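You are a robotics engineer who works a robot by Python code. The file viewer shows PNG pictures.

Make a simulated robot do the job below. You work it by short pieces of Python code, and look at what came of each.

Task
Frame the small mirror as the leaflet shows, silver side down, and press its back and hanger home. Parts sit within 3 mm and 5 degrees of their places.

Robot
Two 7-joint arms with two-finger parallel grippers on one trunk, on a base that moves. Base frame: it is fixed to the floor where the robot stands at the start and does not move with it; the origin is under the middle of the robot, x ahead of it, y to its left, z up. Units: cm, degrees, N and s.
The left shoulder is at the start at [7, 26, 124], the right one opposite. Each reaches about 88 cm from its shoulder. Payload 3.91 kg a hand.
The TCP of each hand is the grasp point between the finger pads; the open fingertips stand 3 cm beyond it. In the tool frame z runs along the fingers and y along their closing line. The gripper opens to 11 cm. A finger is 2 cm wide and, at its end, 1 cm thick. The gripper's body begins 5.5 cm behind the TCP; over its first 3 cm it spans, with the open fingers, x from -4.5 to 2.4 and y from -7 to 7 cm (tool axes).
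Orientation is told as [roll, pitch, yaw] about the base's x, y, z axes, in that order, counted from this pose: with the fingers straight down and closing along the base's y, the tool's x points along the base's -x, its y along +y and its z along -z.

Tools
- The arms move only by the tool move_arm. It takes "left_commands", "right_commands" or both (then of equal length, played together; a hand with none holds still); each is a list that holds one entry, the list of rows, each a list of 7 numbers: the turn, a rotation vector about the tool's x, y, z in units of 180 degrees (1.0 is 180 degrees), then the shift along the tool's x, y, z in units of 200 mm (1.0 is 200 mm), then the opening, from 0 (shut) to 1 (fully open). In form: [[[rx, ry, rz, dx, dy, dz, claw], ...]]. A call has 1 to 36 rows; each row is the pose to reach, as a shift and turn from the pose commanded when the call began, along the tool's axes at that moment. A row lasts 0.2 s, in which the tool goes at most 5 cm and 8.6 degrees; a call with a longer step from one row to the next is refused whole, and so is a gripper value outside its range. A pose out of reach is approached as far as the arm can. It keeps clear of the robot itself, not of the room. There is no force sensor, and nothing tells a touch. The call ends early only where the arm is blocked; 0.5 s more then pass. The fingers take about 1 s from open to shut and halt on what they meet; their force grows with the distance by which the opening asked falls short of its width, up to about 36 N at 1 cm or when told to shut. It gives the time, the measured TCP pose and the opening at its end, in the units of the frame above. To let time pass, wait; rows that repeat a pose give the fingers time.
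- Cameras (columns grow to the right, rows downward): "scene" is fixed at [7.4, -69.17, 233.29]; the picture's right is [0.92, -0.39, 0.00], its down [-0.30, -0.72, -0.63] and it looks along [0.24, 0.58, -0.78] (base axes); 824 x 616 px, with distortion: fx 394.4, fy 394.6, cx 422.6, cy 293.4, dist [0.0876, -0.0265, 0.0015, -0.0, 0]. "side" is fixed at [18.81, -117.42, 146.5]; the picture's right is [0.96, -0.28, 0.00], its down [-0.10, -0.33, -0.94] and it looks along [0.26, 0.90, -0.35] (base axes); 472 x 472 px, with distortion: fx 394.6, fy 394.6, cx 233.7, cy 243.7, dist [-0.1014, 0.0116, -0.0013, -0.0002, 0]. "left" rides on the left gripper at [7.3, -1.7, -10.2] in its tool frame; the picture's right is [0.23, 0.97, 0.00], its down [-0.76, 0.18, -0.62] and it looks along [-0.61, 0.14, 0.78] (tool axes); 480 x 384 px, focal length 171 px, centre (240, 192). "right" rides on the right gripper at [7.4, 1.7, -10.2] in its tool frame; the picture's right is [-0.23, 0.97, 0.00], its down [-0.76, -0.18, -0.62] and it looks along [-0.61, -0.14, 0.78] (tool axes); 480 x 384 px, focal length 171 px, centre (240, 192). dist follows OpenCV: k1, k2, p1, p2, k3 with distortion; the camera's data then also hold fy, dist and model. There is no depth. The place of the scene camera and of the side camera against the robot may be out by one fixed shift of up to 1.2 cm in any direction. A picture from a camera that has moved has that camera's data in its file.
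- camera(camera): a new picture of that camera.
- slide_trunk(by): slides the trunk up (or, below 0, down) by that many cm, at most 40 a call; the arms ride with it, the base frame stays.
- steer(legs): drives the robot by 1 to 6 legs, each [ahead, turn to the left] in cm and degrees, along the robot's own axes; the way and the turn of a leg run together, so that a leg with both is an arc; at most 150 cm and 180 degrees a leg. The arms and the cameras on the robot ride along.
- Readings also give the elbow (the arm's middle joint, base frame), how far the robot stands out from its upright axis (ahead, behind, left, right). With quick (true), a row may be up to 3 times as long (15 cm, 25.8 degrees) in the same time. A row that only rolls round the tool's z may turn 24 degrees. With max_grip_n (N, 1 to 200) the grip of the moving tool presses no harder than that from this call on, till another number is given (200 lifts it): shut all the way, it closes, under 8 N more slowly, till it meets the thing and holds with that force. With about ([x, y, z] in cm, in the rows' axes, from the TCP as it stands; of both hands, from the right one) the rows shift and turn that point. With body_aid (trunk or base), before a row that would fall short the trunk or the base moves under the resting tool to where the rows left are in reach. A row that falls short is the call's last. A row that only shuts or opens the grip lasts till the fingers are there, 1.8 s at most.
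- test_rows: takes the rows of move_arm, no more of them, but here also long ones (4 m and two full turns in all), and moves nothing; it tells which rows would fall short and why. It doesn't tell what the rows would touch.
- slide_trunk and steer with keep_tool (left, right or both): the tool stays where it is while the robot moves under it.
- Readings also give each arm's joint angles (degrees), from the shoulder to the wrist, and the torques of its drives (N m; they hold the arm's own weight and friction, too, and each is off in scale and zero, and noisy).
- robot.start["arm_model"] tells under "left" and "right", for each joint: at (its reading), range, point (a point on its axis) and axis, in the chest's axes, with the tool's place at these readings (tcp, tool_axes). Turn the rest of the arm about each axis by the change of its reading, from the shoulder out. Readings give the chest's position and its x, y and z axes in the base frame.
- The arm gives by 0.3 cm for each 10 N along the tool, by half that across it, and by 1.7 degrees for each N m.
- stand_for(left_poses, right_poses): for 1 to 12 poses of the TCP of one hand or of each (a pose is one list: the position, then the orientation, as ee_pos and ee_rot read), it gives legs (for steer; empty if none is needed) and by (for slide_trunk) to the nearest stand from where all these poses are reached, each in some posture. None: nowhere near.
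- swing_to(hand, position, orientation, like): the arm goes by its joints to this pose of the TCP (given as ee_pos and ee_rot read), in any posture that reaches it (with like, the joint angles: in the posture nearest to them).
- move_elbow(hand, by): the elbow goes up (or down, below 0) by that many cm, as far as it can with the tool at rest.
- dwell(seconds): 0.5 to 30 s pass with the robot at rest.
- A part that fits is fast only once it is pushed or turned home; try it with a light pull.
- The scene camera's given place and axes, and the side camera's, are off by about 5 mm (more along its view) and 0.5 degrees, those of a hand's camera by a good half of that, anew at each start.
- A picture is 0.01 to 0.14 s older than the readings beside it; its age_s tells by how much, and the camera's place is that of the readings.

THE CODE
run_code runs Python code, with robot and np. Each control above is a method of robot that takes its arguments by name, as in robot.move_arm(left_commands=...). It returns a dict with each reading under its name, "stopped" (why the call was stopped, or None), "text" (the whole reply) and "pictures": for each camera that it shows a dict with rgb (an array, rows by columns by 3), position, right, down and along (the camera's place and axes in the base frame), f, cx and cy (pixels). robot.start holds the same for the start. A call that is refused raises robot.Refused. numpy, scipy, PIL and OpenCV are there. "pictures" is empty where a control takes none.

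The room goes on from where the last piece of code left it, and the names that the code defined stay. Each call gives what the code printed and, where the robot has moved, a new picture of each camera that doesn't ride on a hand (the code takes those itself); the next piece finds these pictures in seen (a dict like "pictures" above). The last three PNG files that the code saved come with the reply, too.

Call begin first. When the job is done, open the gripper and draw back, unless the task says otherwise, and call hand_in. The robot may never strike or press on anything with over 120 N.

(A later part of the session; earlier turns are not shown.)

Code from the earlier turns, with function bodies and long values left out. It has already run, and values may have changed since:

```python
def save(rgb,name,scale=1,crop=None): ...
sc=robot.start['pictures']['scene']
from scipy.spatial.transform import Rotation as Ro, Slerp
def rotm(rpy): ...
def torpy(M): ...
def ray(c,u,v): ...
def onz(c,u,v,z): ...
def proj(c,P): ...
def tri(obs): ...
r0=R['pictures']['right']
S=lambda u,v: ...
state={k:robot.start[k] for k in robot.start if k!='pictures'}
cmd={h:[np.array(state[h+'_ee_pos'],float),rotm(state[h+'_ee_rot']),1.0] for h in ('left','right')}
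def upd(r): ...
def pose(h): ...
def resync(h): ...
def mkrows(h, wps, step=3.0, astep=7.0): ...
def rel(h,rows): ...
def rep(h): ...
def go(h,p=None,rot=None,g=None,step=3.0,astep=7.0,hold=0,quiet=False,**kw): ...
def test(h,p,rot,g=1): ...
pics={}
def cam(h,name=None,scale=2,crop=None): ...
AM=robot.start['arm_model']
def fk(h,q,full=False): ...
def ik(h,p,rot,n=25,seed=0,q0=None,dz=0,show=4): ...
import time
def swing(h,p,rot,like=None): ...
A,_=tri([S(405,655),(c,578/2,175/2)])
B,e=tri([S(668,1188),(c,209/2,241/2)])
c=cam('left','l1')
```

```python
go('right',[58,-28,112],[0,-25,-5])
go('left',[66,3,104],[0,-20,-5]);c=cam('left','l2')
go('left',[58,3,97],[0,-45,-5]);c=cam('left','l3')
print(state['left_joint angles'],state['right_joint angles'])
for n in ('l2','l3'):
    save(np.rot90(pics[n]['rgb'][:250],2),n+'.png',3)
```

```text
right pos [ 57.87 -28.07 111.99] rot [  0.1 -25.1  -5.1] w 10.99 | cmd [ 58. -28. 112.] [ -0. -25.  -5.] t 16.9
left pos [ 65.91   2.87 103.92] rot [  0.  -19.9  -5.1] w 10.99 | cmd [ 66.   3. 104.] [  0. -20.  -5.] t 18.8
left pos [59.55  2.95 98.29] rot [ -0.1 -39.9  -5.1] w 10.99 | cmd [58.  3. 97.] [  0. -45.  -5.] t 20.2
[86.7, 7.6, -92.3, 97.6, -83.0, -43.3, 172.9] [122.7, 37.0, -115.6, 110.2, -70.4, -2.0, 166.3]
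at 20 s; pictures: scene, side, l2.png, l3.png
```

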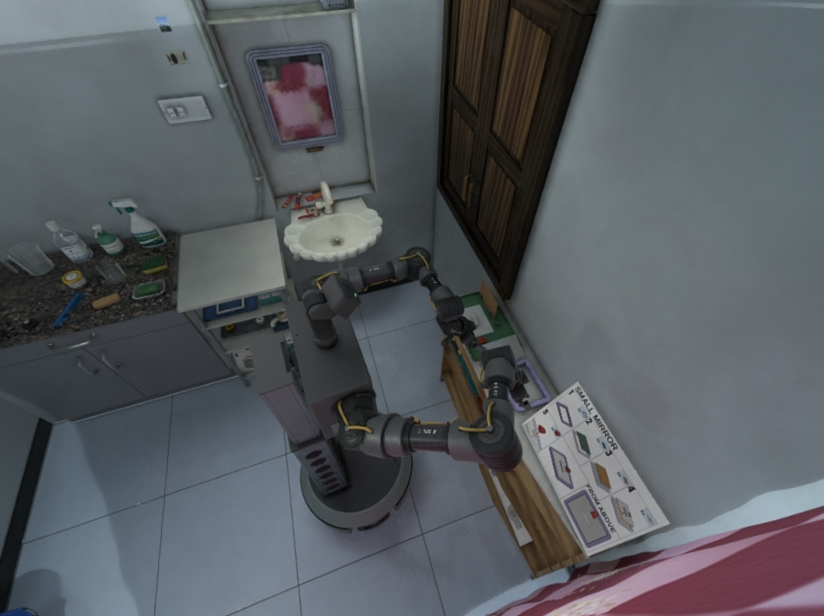

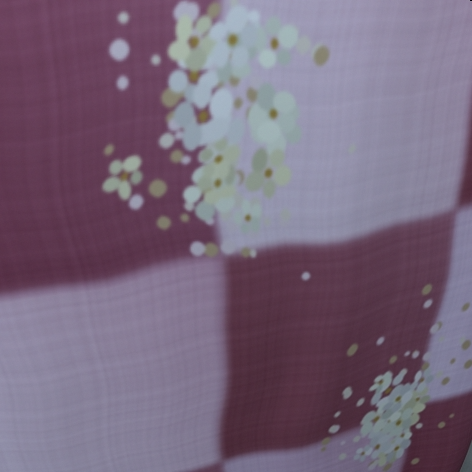

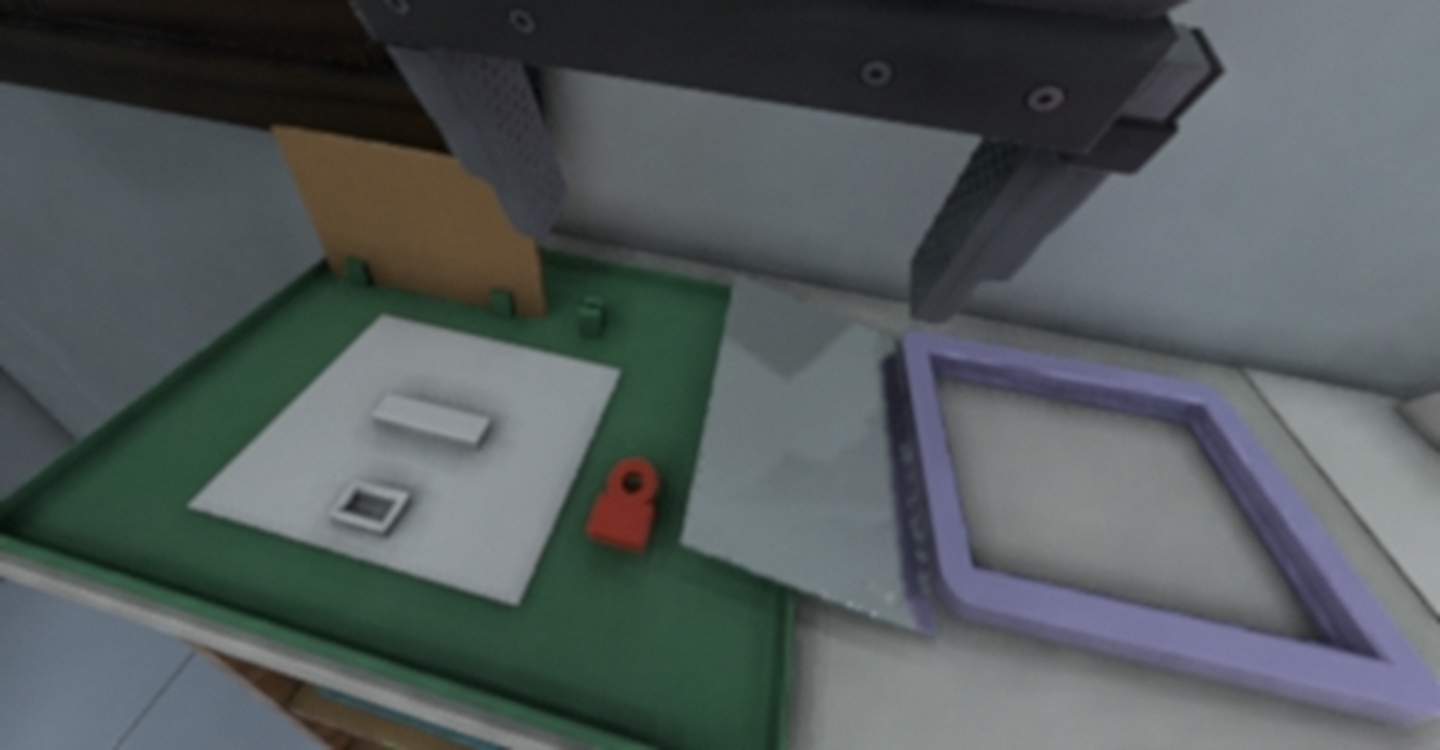

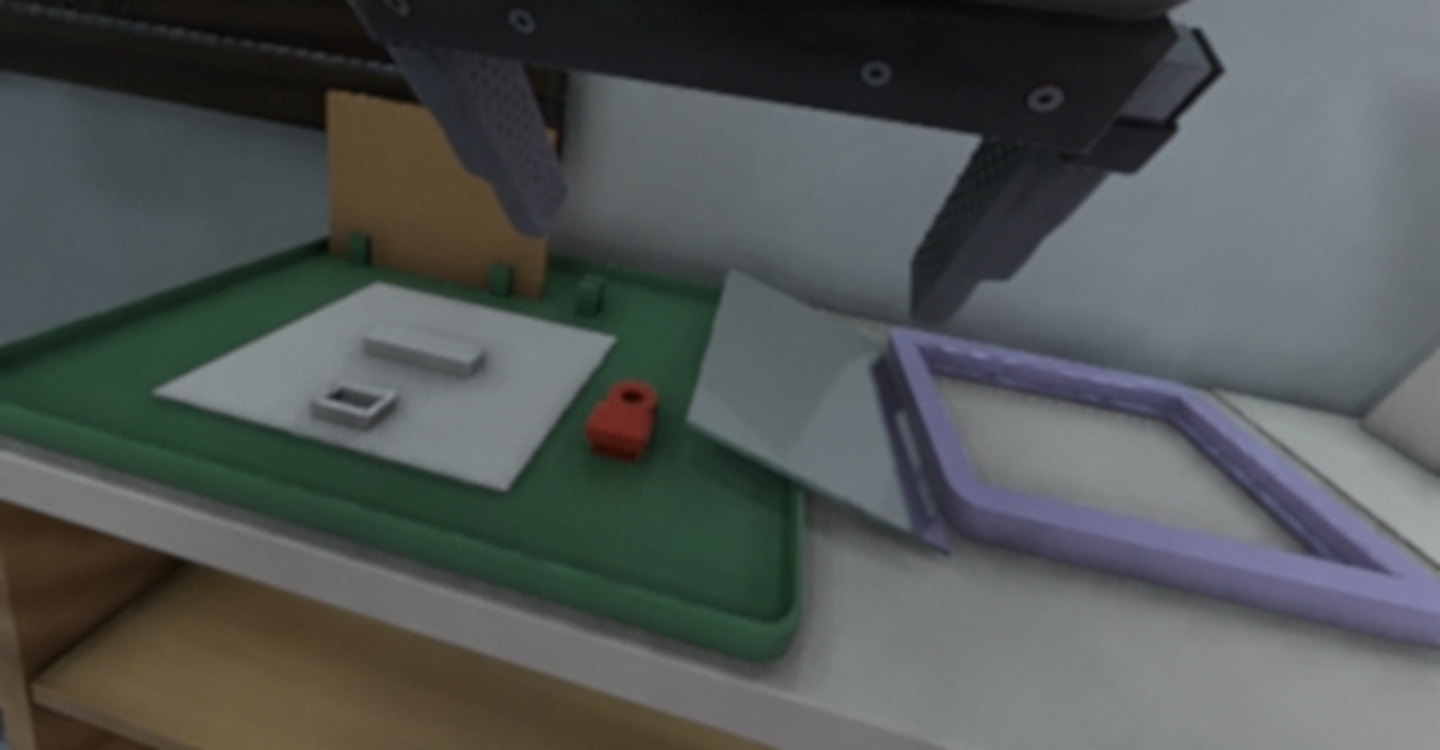

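```python
print(state['text'])
def D(n,X,Y): return (pics[n],480-X/3,250-Y/3)
def T(label,*o):
    X,e=tri([D(*a) for a in o]);print(label,X,e);return X
T('mir near-left',('l1',978,661),('l2',681,541),('l3',688,421))
T('mir far-left',('l1',918,381),('l2',735,277),('l3',732,270),('r5',343,463))
T('mir near-right',('l2',936,637),('l3',950,553))
T('back nl',('l1',503,621),('l2',189,505),('l3',153,391))
T('back nr',('l1',832,723),('l2',519,604),('l3',506,489))
T('back fr',('l1',833,478),('l2',620,371),('l3',617,338),('r5',196,649))
T('back fl',('l1',598,419),('l2',383,315),('l3',377,282))
T('board tl',('l1',525,244),('l2',272,126),('l3',327,91))
T('board br',('l1',746,419),('l2',547,317),('l3',541,298),('r5',103,628))
T('hanger hole',('l1',898,597),('l2',633,482),('l3',633,396))
T('frame in fl',('l1',1107,461),('l2',932,358),('l3',917,343),('r5',553,448))
T('frame in fr',('l1',1368,513),('l2',1206,402),('l3',1181,397),('r5',782,383))
T('frame in nl',('l1',1228,686),('l2',974,567),('l3',980,484),('r5',545,672))
T('frame in nr',('l2',1385,659),('l3',1395,574),('r5',861,556))
```

```text
time_s: 20.2
left_ee_pos: [59.55, 2.95, 98.29]
left_ee_rot: [-0.1, -39.9, -5.1]
left_grip_width: 10.99
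left_joint angles: [86.7, 7.6, -92.3, 97.6, -83.0, -43.3, 172.9]
left_joint torques: [22.92, -1.88, 6.22, -0.03, 0.03, -0.57, 0.26]
left_elbow: [44.83, 28.08, 121.83]
left hand out of reach, approached as far as the arm can: row 4 (row 4: joint 5, 7 at its end (1 is at the shoulder); short by 2.1 cm and 5.0 degrees)
right_ee_pos: [57.95, -27.9, 111.95]
right_ee_rot: [0.0, -25.1, -5.2]
right_grip_width: 10.99
right_joint angles: [122.7, 37.0, -115.6, 110.2, -70.4, -2.0, 166.3]
right_joint torques: [20.07, -3.15, 8.64, -2.34, 0.08, -0.54, -0.11]
right_elbow: [34.54, -46.77, 140.02]
left joints allow a turn about the tool's z of: [360.0, 0.0]
trunk travel left (down, up): [-75.0, 19.0]
robot x, y, heading: [-0.01, -0.04, 0.0]
stands out: [62.8, 28.4, 33.6, 54.3]
chest position: [0.0, -0.11, 124.01]
chest axes: [[1.0, 0.0, -0.0001], [0.0, 1.0, 0.0005], [0.0001, -0.0005, 1.0]]
mir near-left [65.15  3.18 87.33] [[-0.5, 0.3], [-1.0, -0.1], [1.6, -0.2]]
mir far-left [80.49  2.49 87.53] [[-0.7, -1.3], [-1.0, -0.4], [1.4, -0.7], [0.6, 2.5]]
mir near-right [64.61 -7.8  84.21] [[-1.4, -0.6], [1.5, 0.3]]
back nl [64.16 25.23 84.71] [[-0.8, 0.8], [0.5, 0.1], [1.0, -0.7]]
back nr [63.    9.4  84.66] [[-0.4, 0.7], [-0.3, -0.1], [1.0, -0.5]]
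back fr [73.99  8.46 84.78] [[-0.9, -1.5], [-0.4, -1.3], [1.6, -1.1], [0.0, 4.8]]
back fl [75.63 24.39 84.71] [[-0.7, 0.3], [0.2, 0.4], [0.9, -0.6]]
board tl [78.82 30.29 95.79] [[-0.3, -0.5], [0.1, 1.2], [0.4, -0.4]]
board br [77.03 14.3  84.8 ] [[-0.7, -1.8], [0.4, -1.0], [1.0, -0.8], [-0.4, 5.0]]
hanger hole [67.71  5.93 86.04] [[-0.6, 0.3], [-0.6, 0.2], [1.3, -0.4]]
frame in fl [ 78.08 -10.12  85.64] [[-1.3, -1.2], [-0.5, 0.2], [0.7, -1.6], [1.1, 2.0]]
frame in fr [ 77.87 -26.48  85.28] [[-1.4, -0.9], [-1.6, -1.7], [0.4, -1.7], [1.8, 2.7]]
frame in nl [66.59 -9.54 85.56] [[-1.2, -2.1], [-2.0, -2.9], [0.4, -2.4], [1.8, 6.0]]
frame in nr [ 65.92 -25.75  85.48] [[-4.9, -4.2], [-2.6, -4.3], [3.5, 4.5]]
at 20 s; pictures: none, as the robot has not moved
```

```python
resync('left')
def rod(a,t):
    K=np.array([[0,-a[2],a[1]],[a[2],0,-a[0]],[-a[1],a[0],0]]);return np.eye(3)+np.sin(t)*K+(1-np.cos(t))*K@K
AMn={h:dict(ax=np.array([np.array(a)/np.linalg.norm(a) for a in AM[h]['axis']]),pt=np.array(AM[h]['point']),at=np.array(AM[h]['at']),rg=np.array(AM[h]['range']),tcp=np.array(AM[h]['tcp']),M=Ro.from_matrix(np.array(AM[h]['tool_axes']).T).as_matrix()) for h in AM}
def fkj(h,q):
    m=AMn[h];Rr=np.eye(3);t=np.zeros(3);A=[];P=[]
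    for i in range(7):
        A.append(Rr@m['ax'][i]);P.append(Rr@m['pt'][i]+t)
        Ri=rod(m['ax'][i],np.radians(q[i]-m['at'][i]));t=t+Rr@(m['pt'][i]-Ri@m['pt'][i]);Rr=Rr@Ri
    p=Rr@m['tcp']+t;A=np.array(A);P=np.array(P)
    return p,Rr@m['M'],np.vstack([np.cross(A,p-P).T,20*A.T]),P
def ik1(h,p,M,q,it=60,ns=True):
    rg=AMn[h]['rg'];q=np.array(q,float)
    for k in range(it):
        pp,MM,J,P=fkj(h,q)
        e=np.r_[p-pp,20*Ro.from_matrix(M@MM.T).as_rotvec()]
        Jp=J.T@np.linalg.inv(J@J.T+0.5*np.eye(6))
        dq=np.degrees(Jp@e)
        if ns and k<it-8:
            gr=np.exp(-(q-rg[:,0])/12)-np.exp(-(rg[:,1]-q)/12)
            dq+=(np.eye(7)-Jp@J)@gr*25
        m=np.abs(dq).max()
        if m>20: dq*=20/m
        q=np.clip(q+dq,rg[:,0],rg[:,1])
    return q,np.linalg.norm(e),np.minimum(q-rg[:,0],rg[:,1]-q).min(),P
def chestof(base):
    x,y,hd,z=base;return np.array([x,y,z]),Ro.from_euler('z',hd,degrees=True).as_matrix()
def curbase(): return list(state['robot x, y, heading'])+[state['chest position'][2]]
def ikall(h,p,M,base=None,n=12,show=4):
    if np.ndim(M)==1: M=rotm(M)
    cp,C=chestof(curbase() if base is None else base);rg=AMn[h]['rg'];rs=np.random.RandomState(1);out=[]
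    for k in range(n):
        q,e,mg,P=ik1(h,C.T@(np.array(p)-cp),C.T@M,rs.uniform(rg[:,0],rg[:,1]))
        if e<0.1 and not any(np.abs(o[1]-q).max()<20 for o in out): out.append((mg,q,cp+C@P[3]))
    out.sort(key=lambda o:-o[0])
    for o in out[:show]: print('   ',round(o[0]),np.round(o[1]),'elbow',np.round(o[2]))
    return out
def Mzx(z,x):
    z=np.array(z,float);z/=np.linalg.norm(z);x=np.array(x,float);x-=z*(x@z);x/=np.linalg.norm(x);return np.stack([x,np.cross(z,x),z],1)
def Mfront(th,side,yaw=0):
    t=np.radians(th);return Ro.from_euler('z',yaw,degrees=True).as_matrix()@Mzx([np.cos(t),0,-np.sin(t)],[0,side,0])
t=time.time()
for base in ([15,0,0,124],[15,0,0,112],[15,0,-20,118]):
    print('BASE',base)
    for nm,h,p,M in [('pick','left',[71,2.5,90],rotm([-60,0,-3])),('placeL','left',[65,-18,89],Mfront(20,1)),('placeR','right',[65,-18,89],Mfront(20,-1)),('board','left',[78,22,96],rotm([0,0,-96])),('backR','right',[72,-18,88],rotm([0,0,90])),('backL','left',[72,-18,88],rotm([0,0,90]))]:
        print(nm);ikall(h,p,M,base,n=10,show=3)
print(time.time()-t)
```

```text
BASE [15, 0, 0, 124]
pick
    38 [ 61.  26. -75.  78. -46.  20. 132.] elbow [ 53.  40. 108.]
placeL
    3 [  61.  -20. -110.   75.  -16.  -97.   35.] elbow [ 52.  11. 106.]
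placeR
    22 [  -5.    7.  -31.  122.   40.  -41. -103.] elbow [ 21. -29.  86.]
    12 [  73.   26. -121.  122.  -53. -103.   80.] elbow [ 55. -40. 112.]
board
    20 [ 103.   16. -125.   71.  -64.   22.   50.] elbow [ 59.  34. 131.]
backR
    23 [  95.   17. -121.   83.  -61.    8.   67.] elbow [ 59. -35. 125.]
backL
BASE [15, 0, 0, 112]
pick
    25 [ 70.  30. -70.  90. -51.  19. 147.] elbow [ 55.  42. 102.]
placeL
    6 [  65.  -17.  -94.   89.  -15. -107.   18.] elbow [54. 12. 97.]
placeR
    6 [ 49.  38. -68. 138. -47. -99.  29.] elbow [ 47. -47.  92.]
    5 [   4.  -16.  -23.  139.   65.  -59. -155.] elbow [ 28. -14.  76.]
board
    17 [ 117.   14. -130.   73.  -67.   34.   50.] elbow [ 56.  33. 127.]
backR
    22 [ 111.   17. -124.   91.  -62.   19.   72.] elbow [ 57. -35. 123.]
backL
BASE [15, 0, -20, 118]
pick
    28 [ 42.  55. -47. 107. -49.  11. 144.] elbow [ 57.  44. 102.]
placeL
placeR
    25 [  15.    2.  -53.  115.   43.  -53. -101.] elbow [ 24. -30.  82.]
    19 [  91.    1. -128.  115.  -46.  -84.   81.] elbow [ 49. -38. 117.]
board
    13 [ 119.   49. -129.   99.  -71.   16.   60.] elbow [ 63.  39. 129.]
    9 [-52. 138.  31. 101. -54.  21.  65.] elbow [ 62.  36. 134.]
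backR
    8 [  98.  -15. -125.   53.  -64.   28.   52.] elbow [ 50. -28. 121.]
backL
6.036539554595947
at 20 s; pictures: none, as the robot has not moved
```

```python
t=time.time()
tasks=[('pick','left',[71,2.5,90],rotm([-60,0,-3])),('placeL25','left',[65,-18,90],Mfront(25,1)),('placeL10','left',[63,-18,90],Mfront(8,1)),('board','left',[78,22,96],rotm([0,0,-96])),('backpick','left',[69,17,88],rotm([0,0,-96])),('backL','left',[72,-18,88],rotm([0,0,87])),('hangL','left',[76,-18,89],rotm([0,0,-3]))]
for base in ([15,-15,0,124],[15,-20,0,124],[8,-20,0,124],[18,-20,0,130]):
    print('BASE',base)
    for nm,h,p,M in tasks:
        print(nm);ikall(h,p,M,base,n=10,show=2)
print(time.time()-t)
```

```text
BASE [15, -15, 0, 124]
pick
    39 [ 65.  42. -82.  78. -45.  35. 127.] elbow [ 50.  34. 112.]
placeL25
    12 [  60.    5. -101.  105.  -27. -103.   37.] elbow [ 55.  11. 104.]
    6 [   6.  -17.  -54.  101.   71.  -34. -122.] elbow [28. -3. 89.]
placeL10
    11 [   1.  -12.  -58.   99.   61.  -13. -109.] elbow [24.  1. 87.]
board
    18 [ 103.   30. -126.   67.  -66.   22.   32.] elbow [ 56.  28. 130.]
backpick
    22 [  95.   37. -121.   92.  -62.    3.   49.] elbow [ 54.  31. 125.]
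backL
    10 [  91.  -13. -121.   57.  -64.   18. -109.] elbow [ 58.  -0. 123.]
    3 [  40.  -18.  -32.   68.   22. -112.  102.] elbow [47. -2. 99.]
hangL
    3 [  89.  -20. -126.   36.  -66.   27.  149.] elbow [ 57.  -4. 122.]
    2 [  46.  -21.  -24.   57.   13. -107.   15.] elbow [ 49.  -4. 102.]
BASE [15, -20, 0, 124]
pick
    40 [ 68.  45. -87.  75. -44.  42. 123.] elbow [ 49.  31. 113.]
placeL25
    12 [  61.   12. -101.  112.  -30. -103.   41.] elbow [ 55.  11. 105.]
    10 [   3.  -13.  -50.  109.   67.  -37. -125.] elbow [26. -5. 88.]
placeL10
    17 [  -1.   -6.  -54.  106.   58.  -16. -110.] elbow [23. -0. 87.]
board
    17 [ 102.   33. -127.   61.  -67.   23.   24.] elbow [ 55.  25. 129.]
backpick
    21 [  95.   42. -121.   90.  -63.    4.   42.] elbow [ 52.  29. 125.]
backL
    18 [  93.   -5. -121.   67.  -62.   14. -108.] elbow [ 59.  -0. 124.]
hangL
    14 [  90.   -9. -118.   50.  -68.   18.  149.] elbow [ 59.  -3. 123.]
    4 [  43.  -16.  -20.   66.    6. -111.   17.] elbow [ 49.  -6. 100.]
BASE [8, -20, 0, 124]
pick
    43 [  75.   33. -100.   51.  -41.   57.  122.] elbow [ 47.  24. 115.]
placeL25
    25 [  69.   12. -111.  102.   -5.  -90.   26.] elbow [ 50.  11. 110.]
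    25 [  67.   11. -102.  101.  -36.  -90.   47.] elbow [ 49.  10. 109.]
placeL10
    18 [  10.   -5.  -53.   97.   57.  -21. -101.] elbow [23.  0. 87.]
    10 [  72.    2. -121.   99.  -39. -105.   70.] elbow [ 51.   5. 111.]
board
    14 [  69.   17.   16.   27.  -53. -101.  -64.] elbow [ 50.  18. 114.]
backpick
    21 [  93.   33. -121.   68.  -63.   13.   32.] elbow [ 48.  24. 124.]
backL
    6 [  48.  -17.  -19.   53.   13. -104.  100.] elbow [ 44.  -6. 102.]
    5 [  49.  -18.  -10.   53.  -17. -104.  123.] elbow [ 44.  -6. 103.]
hangL
    7 [ 64. -16.  -7.  26. -31. -91.  46.] elbow [ 49.  -5. 111.]
    4 [ 59. -19. -12.  34.   9. -95.  10.] elbow [ 47.  -7. 108.]
BASE [18, -20, 0, 130]
pick
    40 [ 59.  45. -84.  74. -44.  39. 117.] elbow [ 50.  31. 115.]
placeL25
    15 [  -2.   -8.  -52.  104.   62.  -30. -112.] elbow [26. -2. 93.]
    11 [  60.    7. -112.  106.  -34. -104.   55.] elbow [ 57.   8. 110.]
placeL10
    19 [  -6.   -4.  -54.   99.   55.   -7. -101.] elbow [23.  1. 92.]
board
    20 [  96.   38. -122.   69.  -64.   14.   27.] elbow [ 56.  27. 132.]
backpick
    24 [  86.   44. -117.   91.  -60.   -4.   41.] elbow [ 54.  30. 126.]
backL
    5 [  31.  -12.  -32.   77.   21. -110.  100.] elbow [ 46.  -3. 100.]
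hangL
    16 [  83.   -7. -113.   54.  -68.    7.  150.] elbow [ 62.  -1. 124.]
    8 [  39.  -14.  -33.   64.   39. -107.   -6.] elbow [ 50.  -5. 103.]
7.359941720962524
at 20 s; pictures: none, as the robot has not moved
```

```python
for z in (0,10,20):
    print(z,[onz(r0,u/2,v/2,z) for u,v in [(200,0),(255,130),(310,270)]])
print('bench front',[onz(*D('l3',X,Y),84) for X,Y in [(0,447),(400,580),(900,745)]],[onz(pics['r1'],u/2,v/2,84) for u,v in [(950,5),(605,75),(235,228)]])
print('wall',[onz(*D('l2',X,Y),84) for X,Y in [(560,232),(800,285),(1240,365)]],[onz(*D('r5',X,Y),84) for X,Y in [(0,535),(400,435),(830,325)]])
print('bottom shelf',onz(r0,650/2,203/2,0),onz(r0,440/2,245/2,5))
save(np.rot90(pics['r1']['rgb'],0),'a.png',2)
```

```text
0 [array([ -8.84, -76.76,   0.  ]), array([ 16.66, -79.65,   0.  ]), array([ 57.42, -85.81,   0.  ])]
10 [array([ -5.91, -71.8 ,  10.  ]), array([ 17.53, -74.45,  10.  ]), array([ 54.99, -80.12,  10.  ])]
20 [array([ -2.98, -66.83,  20.  ]), array([ 18.39, -69.26,  20.  ]), array([ 52.57, -74.42,  20.  ])]
bench front [array([61.28, 27.57, 84.  ]), array([59.72, 11.07, 84.  ]), array([58.28, -4.44, 84.  ])] [array([57.48, -2.4 , 84.  ]), array([ 55.37, -29.38,  84.  ]), array([ 59.29, -69.51,  84.  ])]
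wall [array([86.58, 17.27, 84.  ]), array([84.53, -2.17, 84.  ]), array([ 83.02, -32.45,  84.  ])] [array([85.99, 25.89, 84.  ]), array([84.24,  1.09, 84.  ]), array([ 82.1 , -33.11,  84.  ])]
bottom shelf [62.7  33.68  0.  ] [ 58.47 -36.05   5.  ]
at 20 s; pictures: a.png
```

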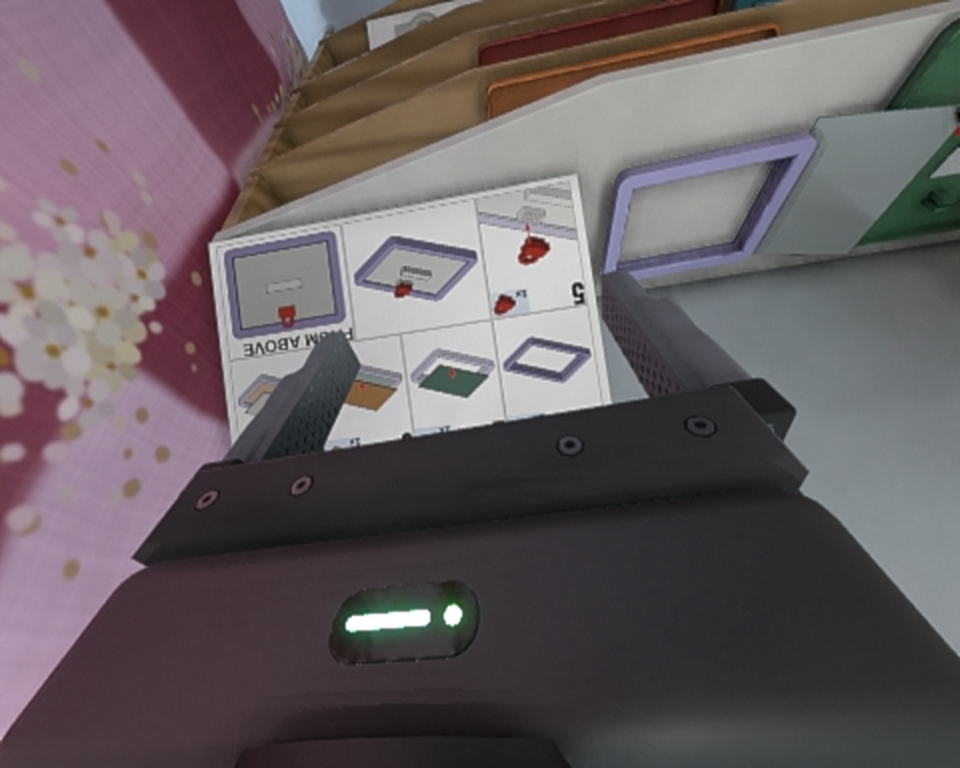

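```python
_go=go
def go(h,p=None,rot=None,g=None,step=3.0,astep=7.0,hold=0,quiet=False,check=True,**kw):
    p=cmd[h][0] if p is None else np.array(p,float)
    M=cmd[h][1] if rot is None else (rotm(rot) if np.ndim(rot)==1 else np.array(rot))
    g=cmd[h][2] if g is None else g
    return path(h,[(p,M,g)],step,astep,hold,quiet,check,**kw)
class Halt(Exception): pass
def path(h,wps,step=3.0,astep=7.0,hold=0,quiet=False,check=True,**kw):
    rows=mkrows(h,wps,step,astep);rows+=[rows[-1]]*hold
    while rows:
        ch,rows=rows[:36],rows[36:]
        if check:
            tr=robot.test_rows(**{h+'_commands':[rel(h,ch)]})
            if 'fall short' in tr['text'] and 'no row' not in tr['text'].lower(): raise Halt(tr['text'])
        r=upd(robot.move_arm(**{h+'_commands':[rel(h,ch)]},**kw))
        cmd[h]=[ch[-1][0].copy(),ch[-1][1].copy(),ch[-1][2]]
        if r['stopped'] or 'out of reach' in r['text']:
            print(r['text']);resync(h);rep(h);raise Halt(str(r['stopped']))
    if not quiet: rep(h);print('    q',state[h+'_joint angles'])
    return r
def cam(h,name=None,scale=3,show=True):
    c=robot.camera(camera=h)['pictures'][h]
    c=dict(c);c['hand']=h;c['tcp']=pose(h) if h in('left','right') else None;c['w']=state.get(h+'_grip_width')
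    if name:
        pics[name]=c
        if show: save(np.rot90(c['rgb'][:250],2),name+'.png',scale)
    return c
test('left',[56,20,114],[0,-15,0])
go('left',[56,20,114],[0,-15,0])
go('right',[68,-20,100],[0,-10,15]);cam('right','r6')
go('right',[66,-6,102],[0,-20,25]);cam('right','r7');
```

```text
left hand would fall short: row 1, 2, 3 (row 1: joint 5, 7 at its end (1 is at the shoulder); short by 2.0 cm and 2.0 degrees; another posture of the arm reaches the last pose; with body_aid the robot looks for a place from which the rows are in reach)
Traceback (most recent call last):
  File "code15", line 30, in <module>
    go('left',[56,20,114],[0,-15,0])
    ~~^^^^^^^^^^^^^^^^^^^^^^^^^^^^^^
  File "code15", line 7, in go
    return path(h,[(p,M,g)],step,astep,hold,quiet,check,**kw)
  File "code15", line 15, in path
    if 'fall short' in tr['text'] and 'no row' not in tr['text'].lower(): raise Halt(tr['text'])
                                                                          ^^^^^^^^^^^^^^^^^^^^^^
Halt: left hand would fall short: row 1, 2, 3, 4 (row 1: joint 5, 7 at its end (1 is at the shoulder); short by 1.1 cm and 1.0 degrees; another posture of the arm reaches the last pose; with body_aid the robot looks for a place from which the rows are in reach)
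at 20 s; pictures: scene, side
```

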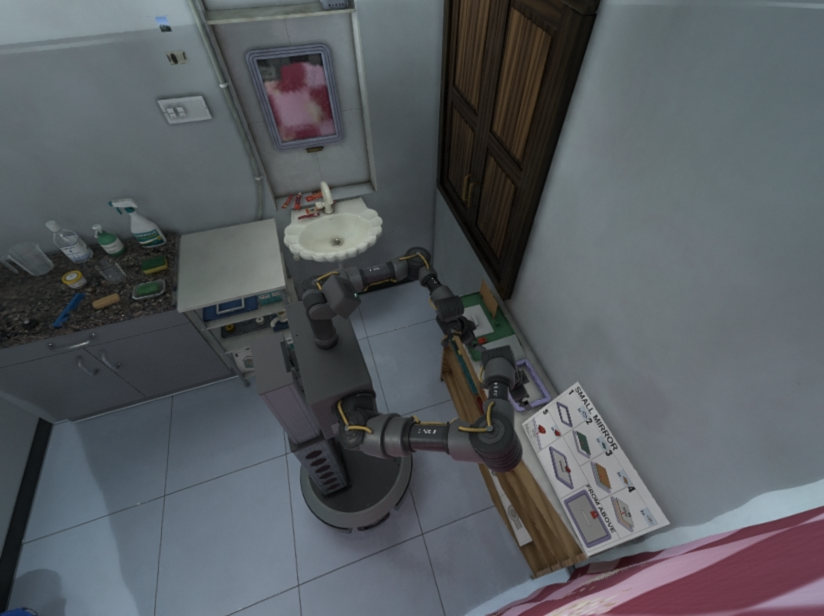

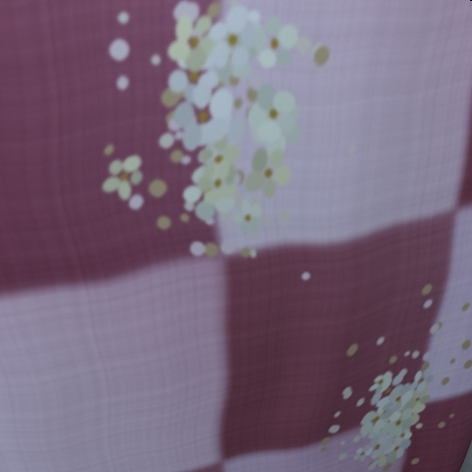

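```python
go('left',[66,3,104],[0,-20,-15])
go('left',[61,26,113],[0,-20,-20])
go('right',[66,-20,102],[0,-15,15]);cam('right','r6')
go('right',[66,-8,102],[0,-25,25]);cam('right','r7');
```

```text
left pos [ 66.03   3.07 103.98] rot [ -0.1 -19.9 -15.2] w 10.99 | cmd [ 66.   3. 104.] [  0. -20. -15.] t 21.6
    q [99.3, 3.1, -97.1, 67.0, -74.4, -3.9, 139.3]
left pos [ 61.16  25.95 113.  ] rot [  0.1 -20.2 -19.9] w 10.99 | cmd [ 61.  26. 113.] [  0. -20. -20.] t 24.0
    q [116.1, 36.7, -105.9, 96.3, -71.9, 7.7, 131.1]
right pos [ 65.96 -19.97 102.  ] rot [  0.1 -15.   15. ] w 10.99 | cmd [ 66. -20. 102.] [ -0. -15.  15.] t 25.8
    q [107.9, 20.9, -118.9, 80.2, -59.7, 9.8, 136.3]
right pos [ 65.91  -8.08 102.02] rot [  0.  -25.1  24.8] w 10.99 | cmd [ 66.  -8. 102.] [  0. -25.  25.] t 27.2
    q [105.8, 12.6, -115.5, 83.6, -52.7, -0.9, 138.4]
at 27 s; pictures: scene, side, r6.png, r7.png
```

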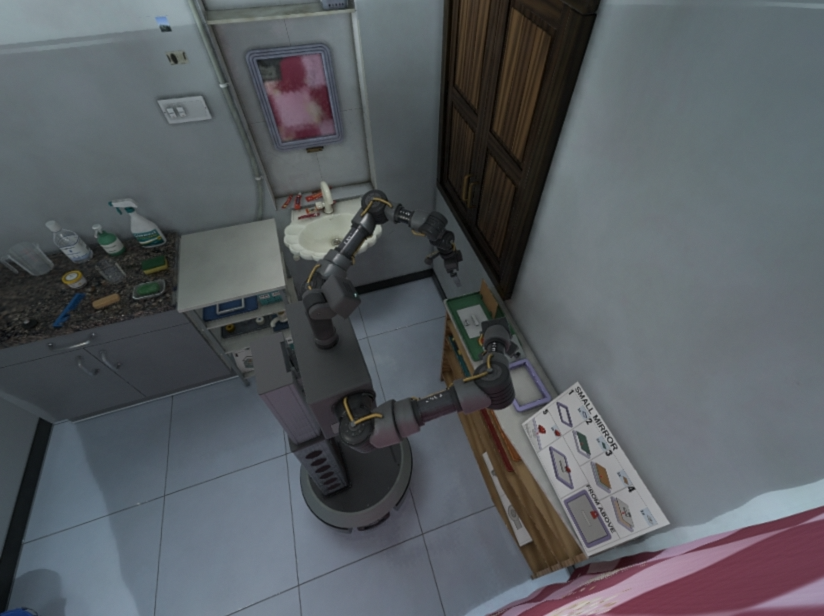

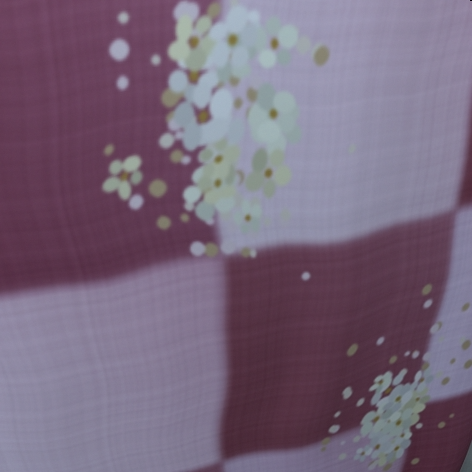

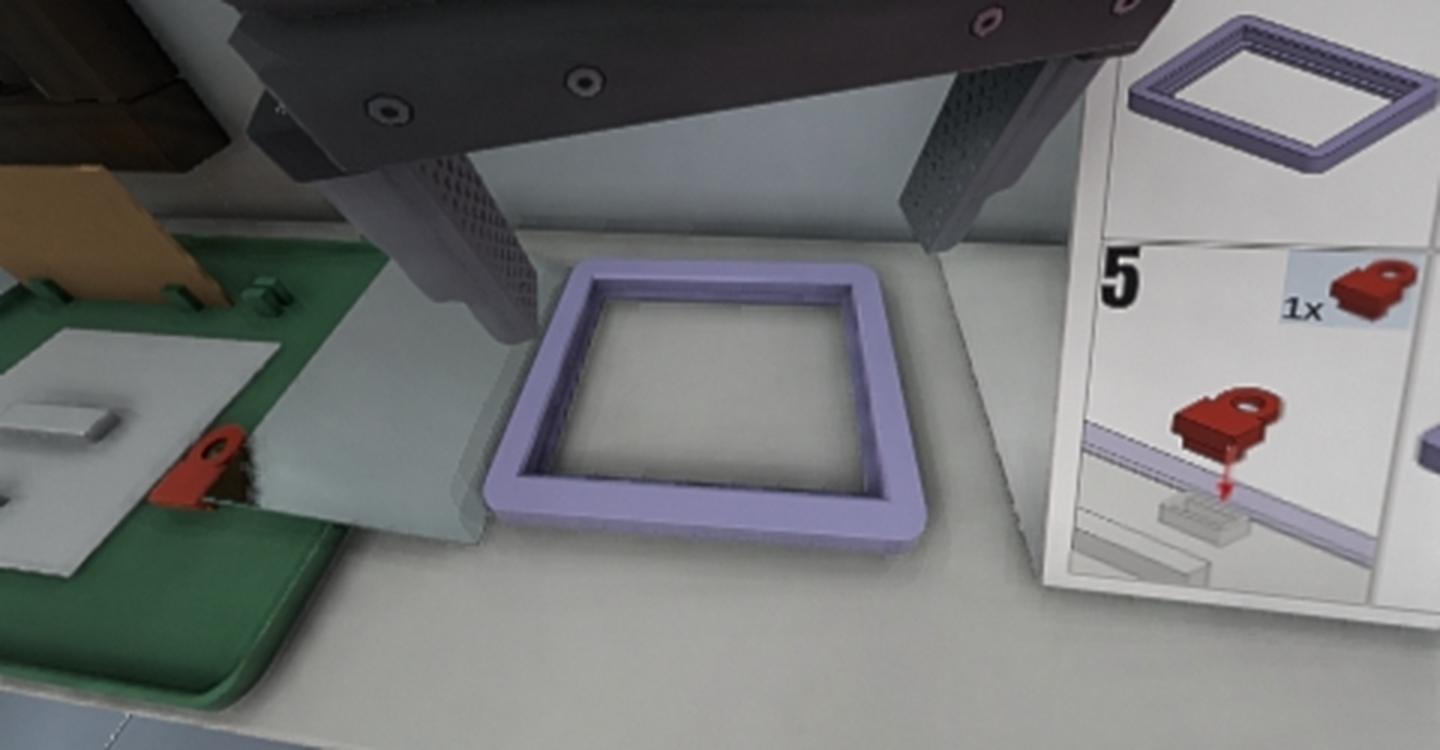

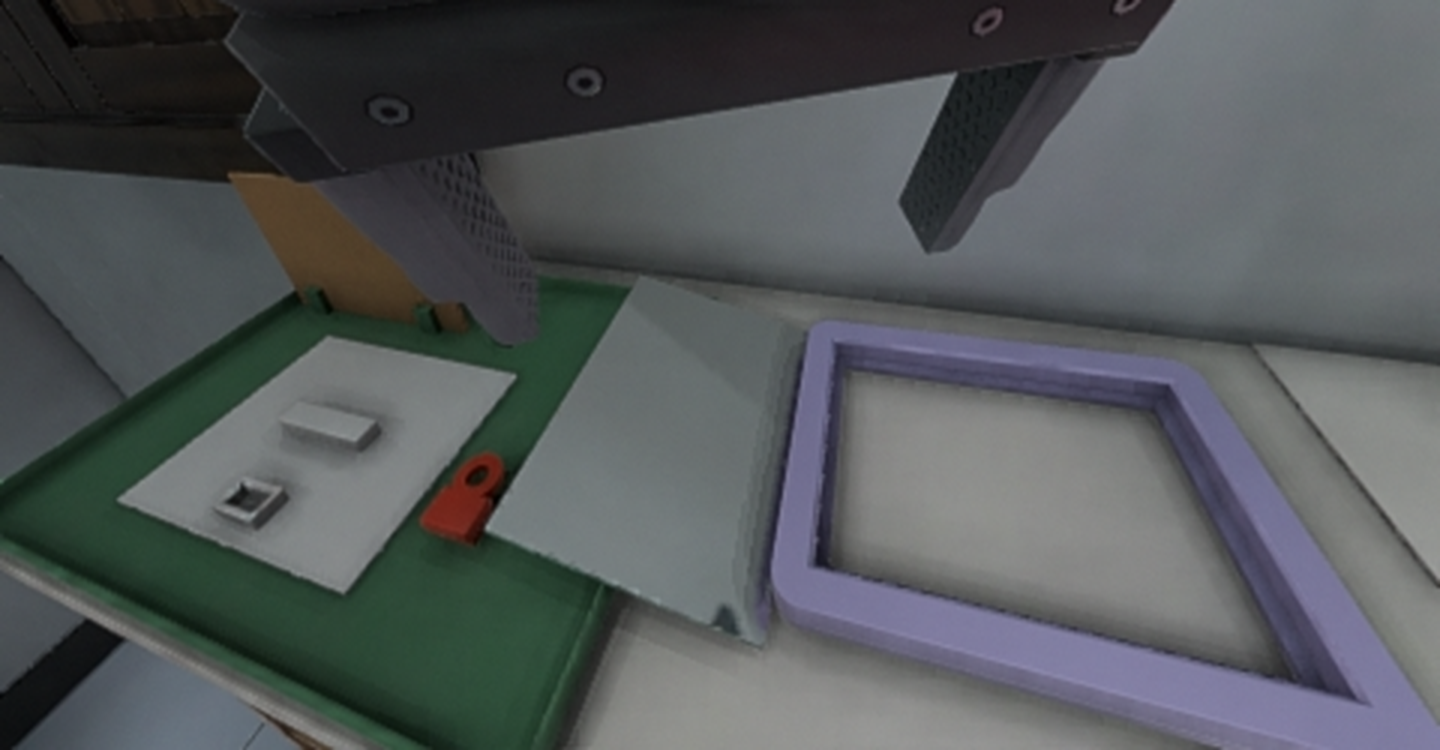

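```python
go('right',[72,-16,93],[0,-10,15]);cam('right','r8')
go('right',[66,-18,94],[0,-35,15]);cam('right','r9')
go('right',[72,-13,96],[15,0,70]);cam('right','r10');
```

```text
right pos [ 71.92 -15.83  93.06] rot [-0.1 -9.9 14.8] w 10.99 | cmd [ 72. -16.  93.] [  0. -10.  15.] t 28.6
    q [93.9, 2.0, -126.3, 41.2, -57.8, 24.0, 123.4]
right pos [ 65.95 -18.12  94.01] rot [ -0.2 -35.1  14.8] w 10.99 | cmd [ 66. -18.  94.] [  0. -35.  15.] t 29.9
    q [97.1, 27.1, -118.6, 94.2, -41.7, -22.8, 137.9]
Traceback (most recent call last):
  File "code17", line 4, in <module>
    go('right',[72,-13,96],[15,0,70]);cam('right','r10');
    ~~^^^^^^^^^^^^^^^^^^^^^^^^^^^^^^^
  File "code15", line 7, in go
    return path(h,[(p,M,g)],step,astep,hold,quiet,check,**kw)
  File "code15", line 15, in path
    if 'fall short' in tr['text'] and 'no row' not in tr['text'].lower(): raise Halt(tr['text'])
                                                                          ^^^^^^^^^^^^^^^^^^^^^^
Halt: right hand would fall short: row 8, 9, 10 (row 8: joint 3 at its end (1 is at the shoulder); short by 0.4 cm and 2.0 degrees; no clear posture reaches the last pose from here; it does with the base 10.0 cm ahead and 0.0 to the left; it does with the tool turned by [-10.0, -28.0, 0.0] degrees about the base axes; with body_aid the robot looks for a place from which the rows are in reach)
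at 30 s; pictures: scene, side, r8.png, r9.png
```

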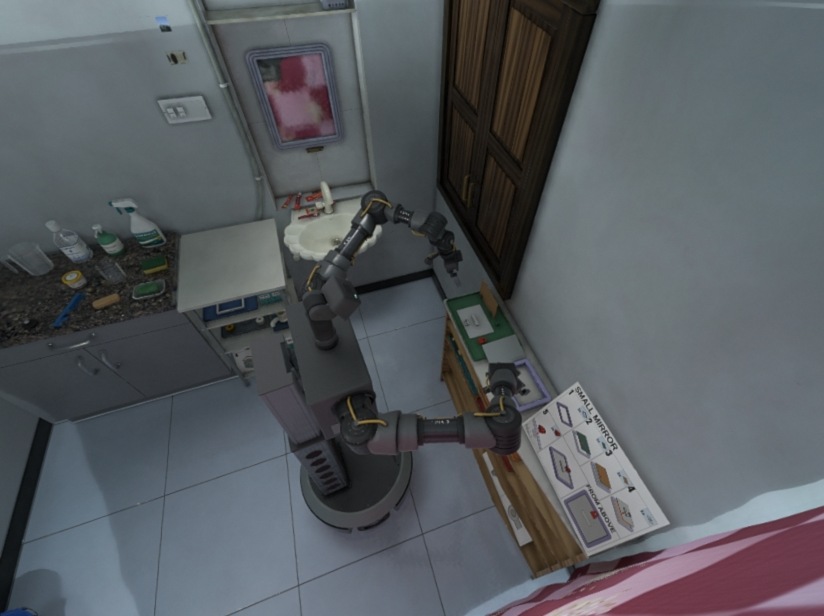

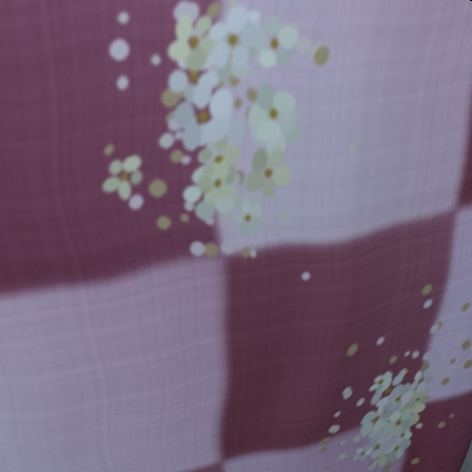

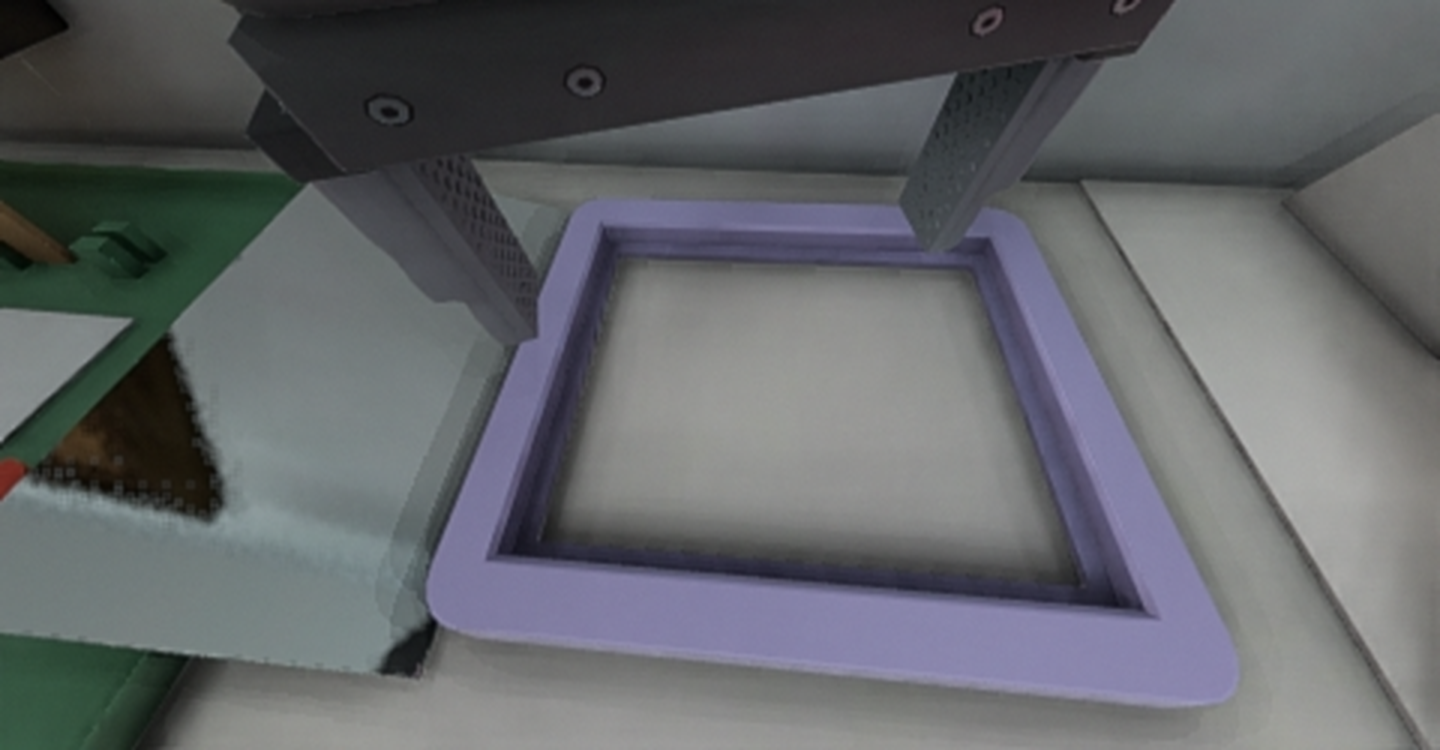

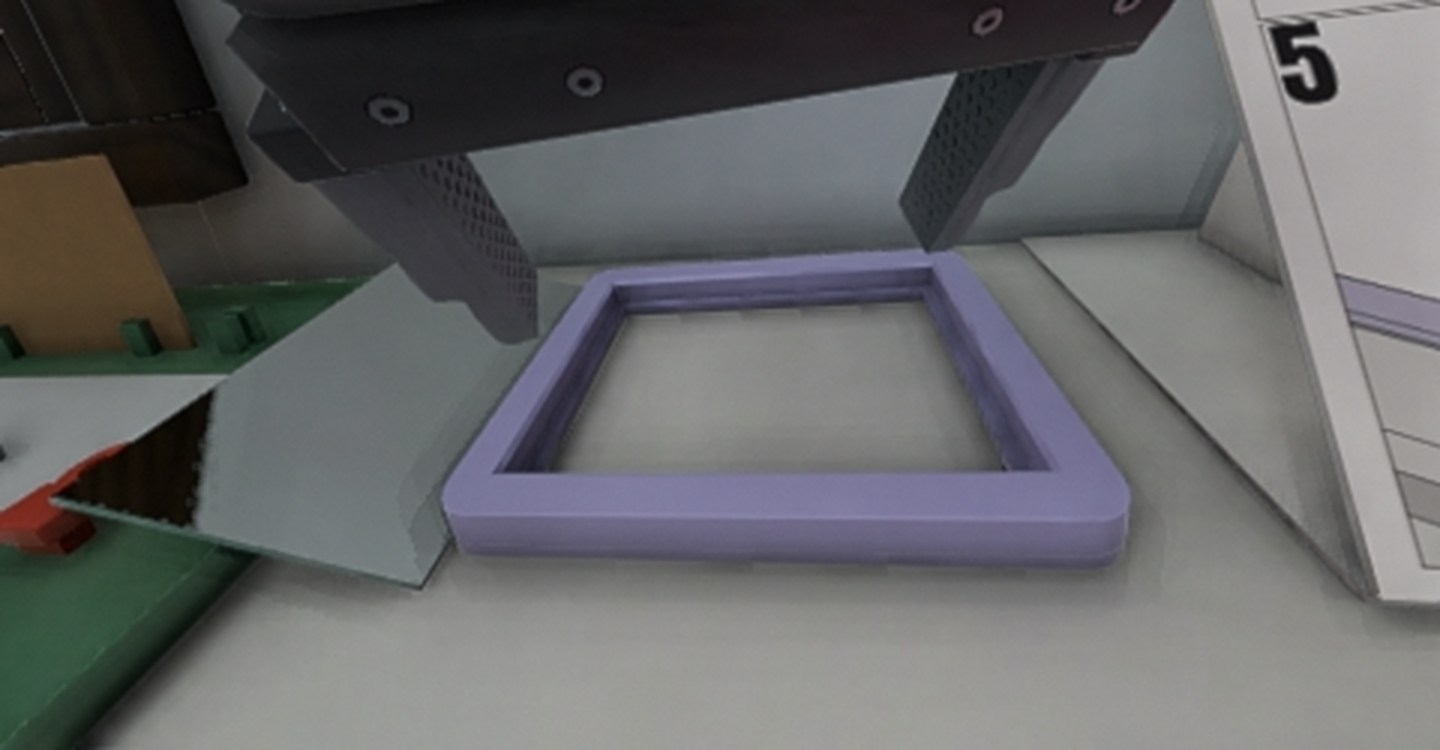

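```python
go('right',[60,-18,106],[0,-20,20])
go('right',[52,-17,113],[0,-10,25])
print(state['stands out'],state['right_elbow'],state['left_elbow'])
print('sink',onz(sc,335,262,85),onz(sc,380,235,85),'cart',onz(sc,285,285,90),onz(sc,178,310,90),'counter',onz(sc,0,350,90))
print('floor',[onz(sc,u,v,0) for u,v in [(250,385),(50,425),(0,580),(465,610),(20,612)]])
```

```text
right pos [ 59.95 -18.01 105.92] rot [  0.  -19.9  20. ] w 10.99 | cmd [ 60. -18. 106.] [  0. -20.  20.] t 31.5
    q [112.7, 27.1, -114.0, 100.9, -61.2, 1.3, 144.0]
right pos [ 52.08 -17.   113.03] rot [  0.  -10.2  25.1] w 10.99 | cmd [ 52. -17. 113.] [  0. -10.  25.] t 32.8
    q [122.7, 26.6, -109.3, 110.1, -70.5, 17.3, 148.7]
[65.1, 28.4, 54.0, 47.4] [37.19, -39.94, 142.22] [35.89, 46.08, 137.35]
sink [20.4  77.44 85.  ] [48.26 87.7  85.  ] cart [-5.36 67.   90.  ] [-50.36  70.41  90.  ] counter [-113.18   76.01   90.  ]
floor [array([-48.42,  78.1 ,   0.  ]), array([-153.75,   98.1 ,    0.  ]), array([-163.45,   24.32,    0.  ]), array([ 27.13, -71.43,   0.  ]), array([-153.06,    7.25,    0.  ])]
at 33 s; pictures: scene, side
```

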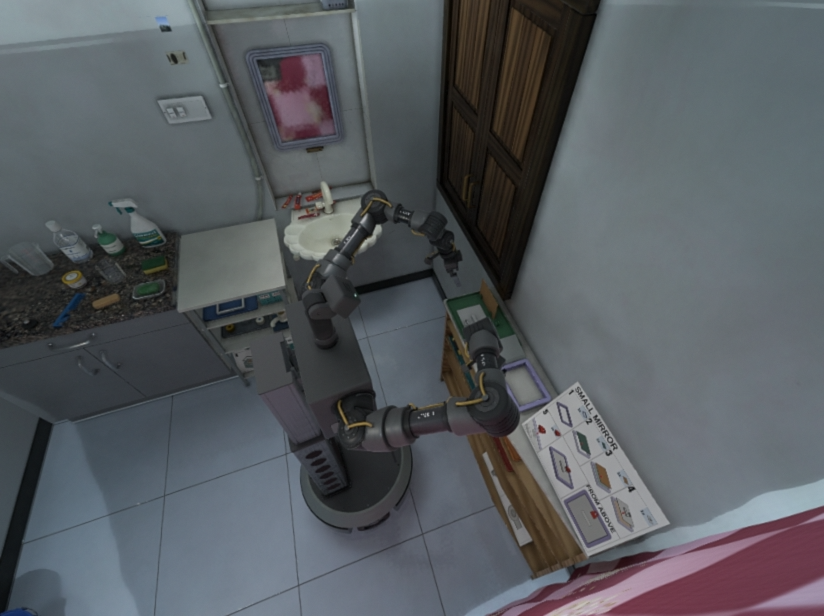

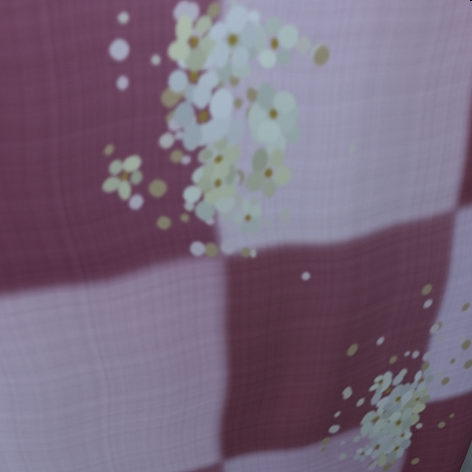

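```python
def steer(legs,**kw):
    r=upd(robot.steer(legs=legs,**kw));resync('left');resync('right')
    print(r['stopped'],state['robot x, y, heading'],state['stands out']);return r
steer([[0,35],[-28,0],[0,-35]])
print(state['text'])
```

```text
None [-22.96, -16.12, -0.0] [65.1, 28.4, 54.1, 47.4]
time_s: 38.3
left_ee_pos: [38.26, 9.92, 112.99]
left_ee_rot: [0.0, -20.1, -20.4]
left_grip_width: 10.99
left_joint angles: [116.1, 36.8, -105.7, 96.2, -72.1, 7.9, 130.5]
left_joint torques: [21.44, -4.01, 6.31, -2.25, 0.57, -0.19, 0.2]
left_elbow: [13.34, 30.1, 137.19]
right_ee_pos: [29.21, -33.14, 112.99]
right_ee_rot: [0.0, -10.1, 25.0]
right_grip_width: 10.99
right_joint angles: [122.5, 26.7, -109.1, 110.0, -70.6, 17.4, 148.6]
right_joint torques: [20.85, -1.22, 8.46, -2.64, -0.01, -0.07, -0.1]
right_elbow: [14.09, -56.23, 142.32]
trunk travel left (down, up): [-75.0, 19.0]
robot x, y, heading: [-22.96, -16.12, -0.0]
stands out: [65.1, 28.4, 54.1, 47.4]
chest position: [-22.83, -15.87, 124.07]
chest axes: [[1.0, -0.0015, -0.0002], [0.0015, 1.0, -0.0008], [0.0002, 0.0008, 1.0]]
at 38 s; pictures: scene, side
```

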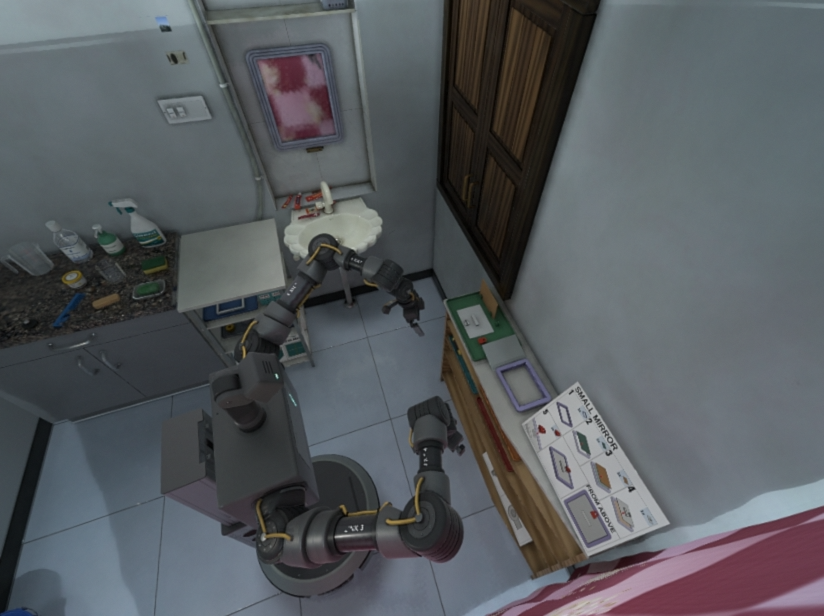

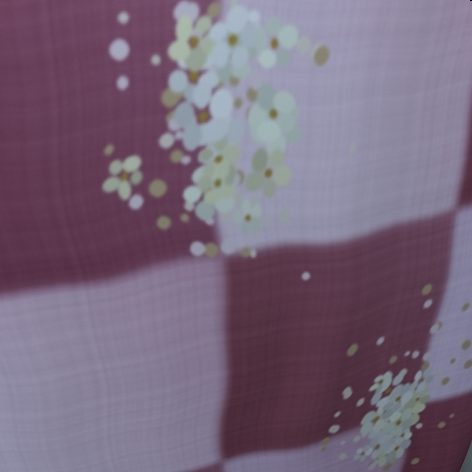

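```python
pics['scene0']=seen['scene']
go('left',[33,10,113],[0,-15,-20])
steer([[35,0]])
go('left',[70,14,104],[0,-5,-15]);cam('left','l4')
go('left',[70,10,103],[0,0,-50]);cam('left','l5')
go('left',[70,8,103],[-15,0,-90]);cam('left','l6');
```

```text
left pos [ 32.89   9.93 113.03] rot [  0.4 -15.3 -20. ] w 10.99 | cmd [ 33.  10. 113.] [  0. -15. -20.] t 39.2
    q [122.9, 37.6, -112.4, 106.6, -70.9, 12.6, 139.3]
None [11.93, -16.01, 0.1] [59.3, 28.4, 54.5, 47.5]
left pos [ 70.3   14.   103.92] rot [ -0.1  -5.  -14.9] w 10.99 | cmd [ 70.  14. 104.] [  0.  -5. -15.] t 42.9
    q [113.0, 34.5, -118.7, 92.7, -70.0, 14.9, 132.2]
left pos [ 70.29   9.92 102.86] rot [ -0.2   0.3 -50.1] w 10.99 | cmd [ 70.  10. 103.] [  0.   0. -50.] t 44.7
    q [112.7, 26.0, -123.1, 88.2, -68.1, 21.3, 100.2]
left pos [ 70.11   7.91 102.83] rot [-15.2   0.1 -89.8] w 10.99 | cmd [ 70.   8. 103.] [-15.   0. -90.] t 46.8
    q [112.0, 13.5, -134.3, 71.4, -69.9, 44.6, 51.6]
at 47 s; pictures: scene, side, l4.png, l5.png, l6.png
```

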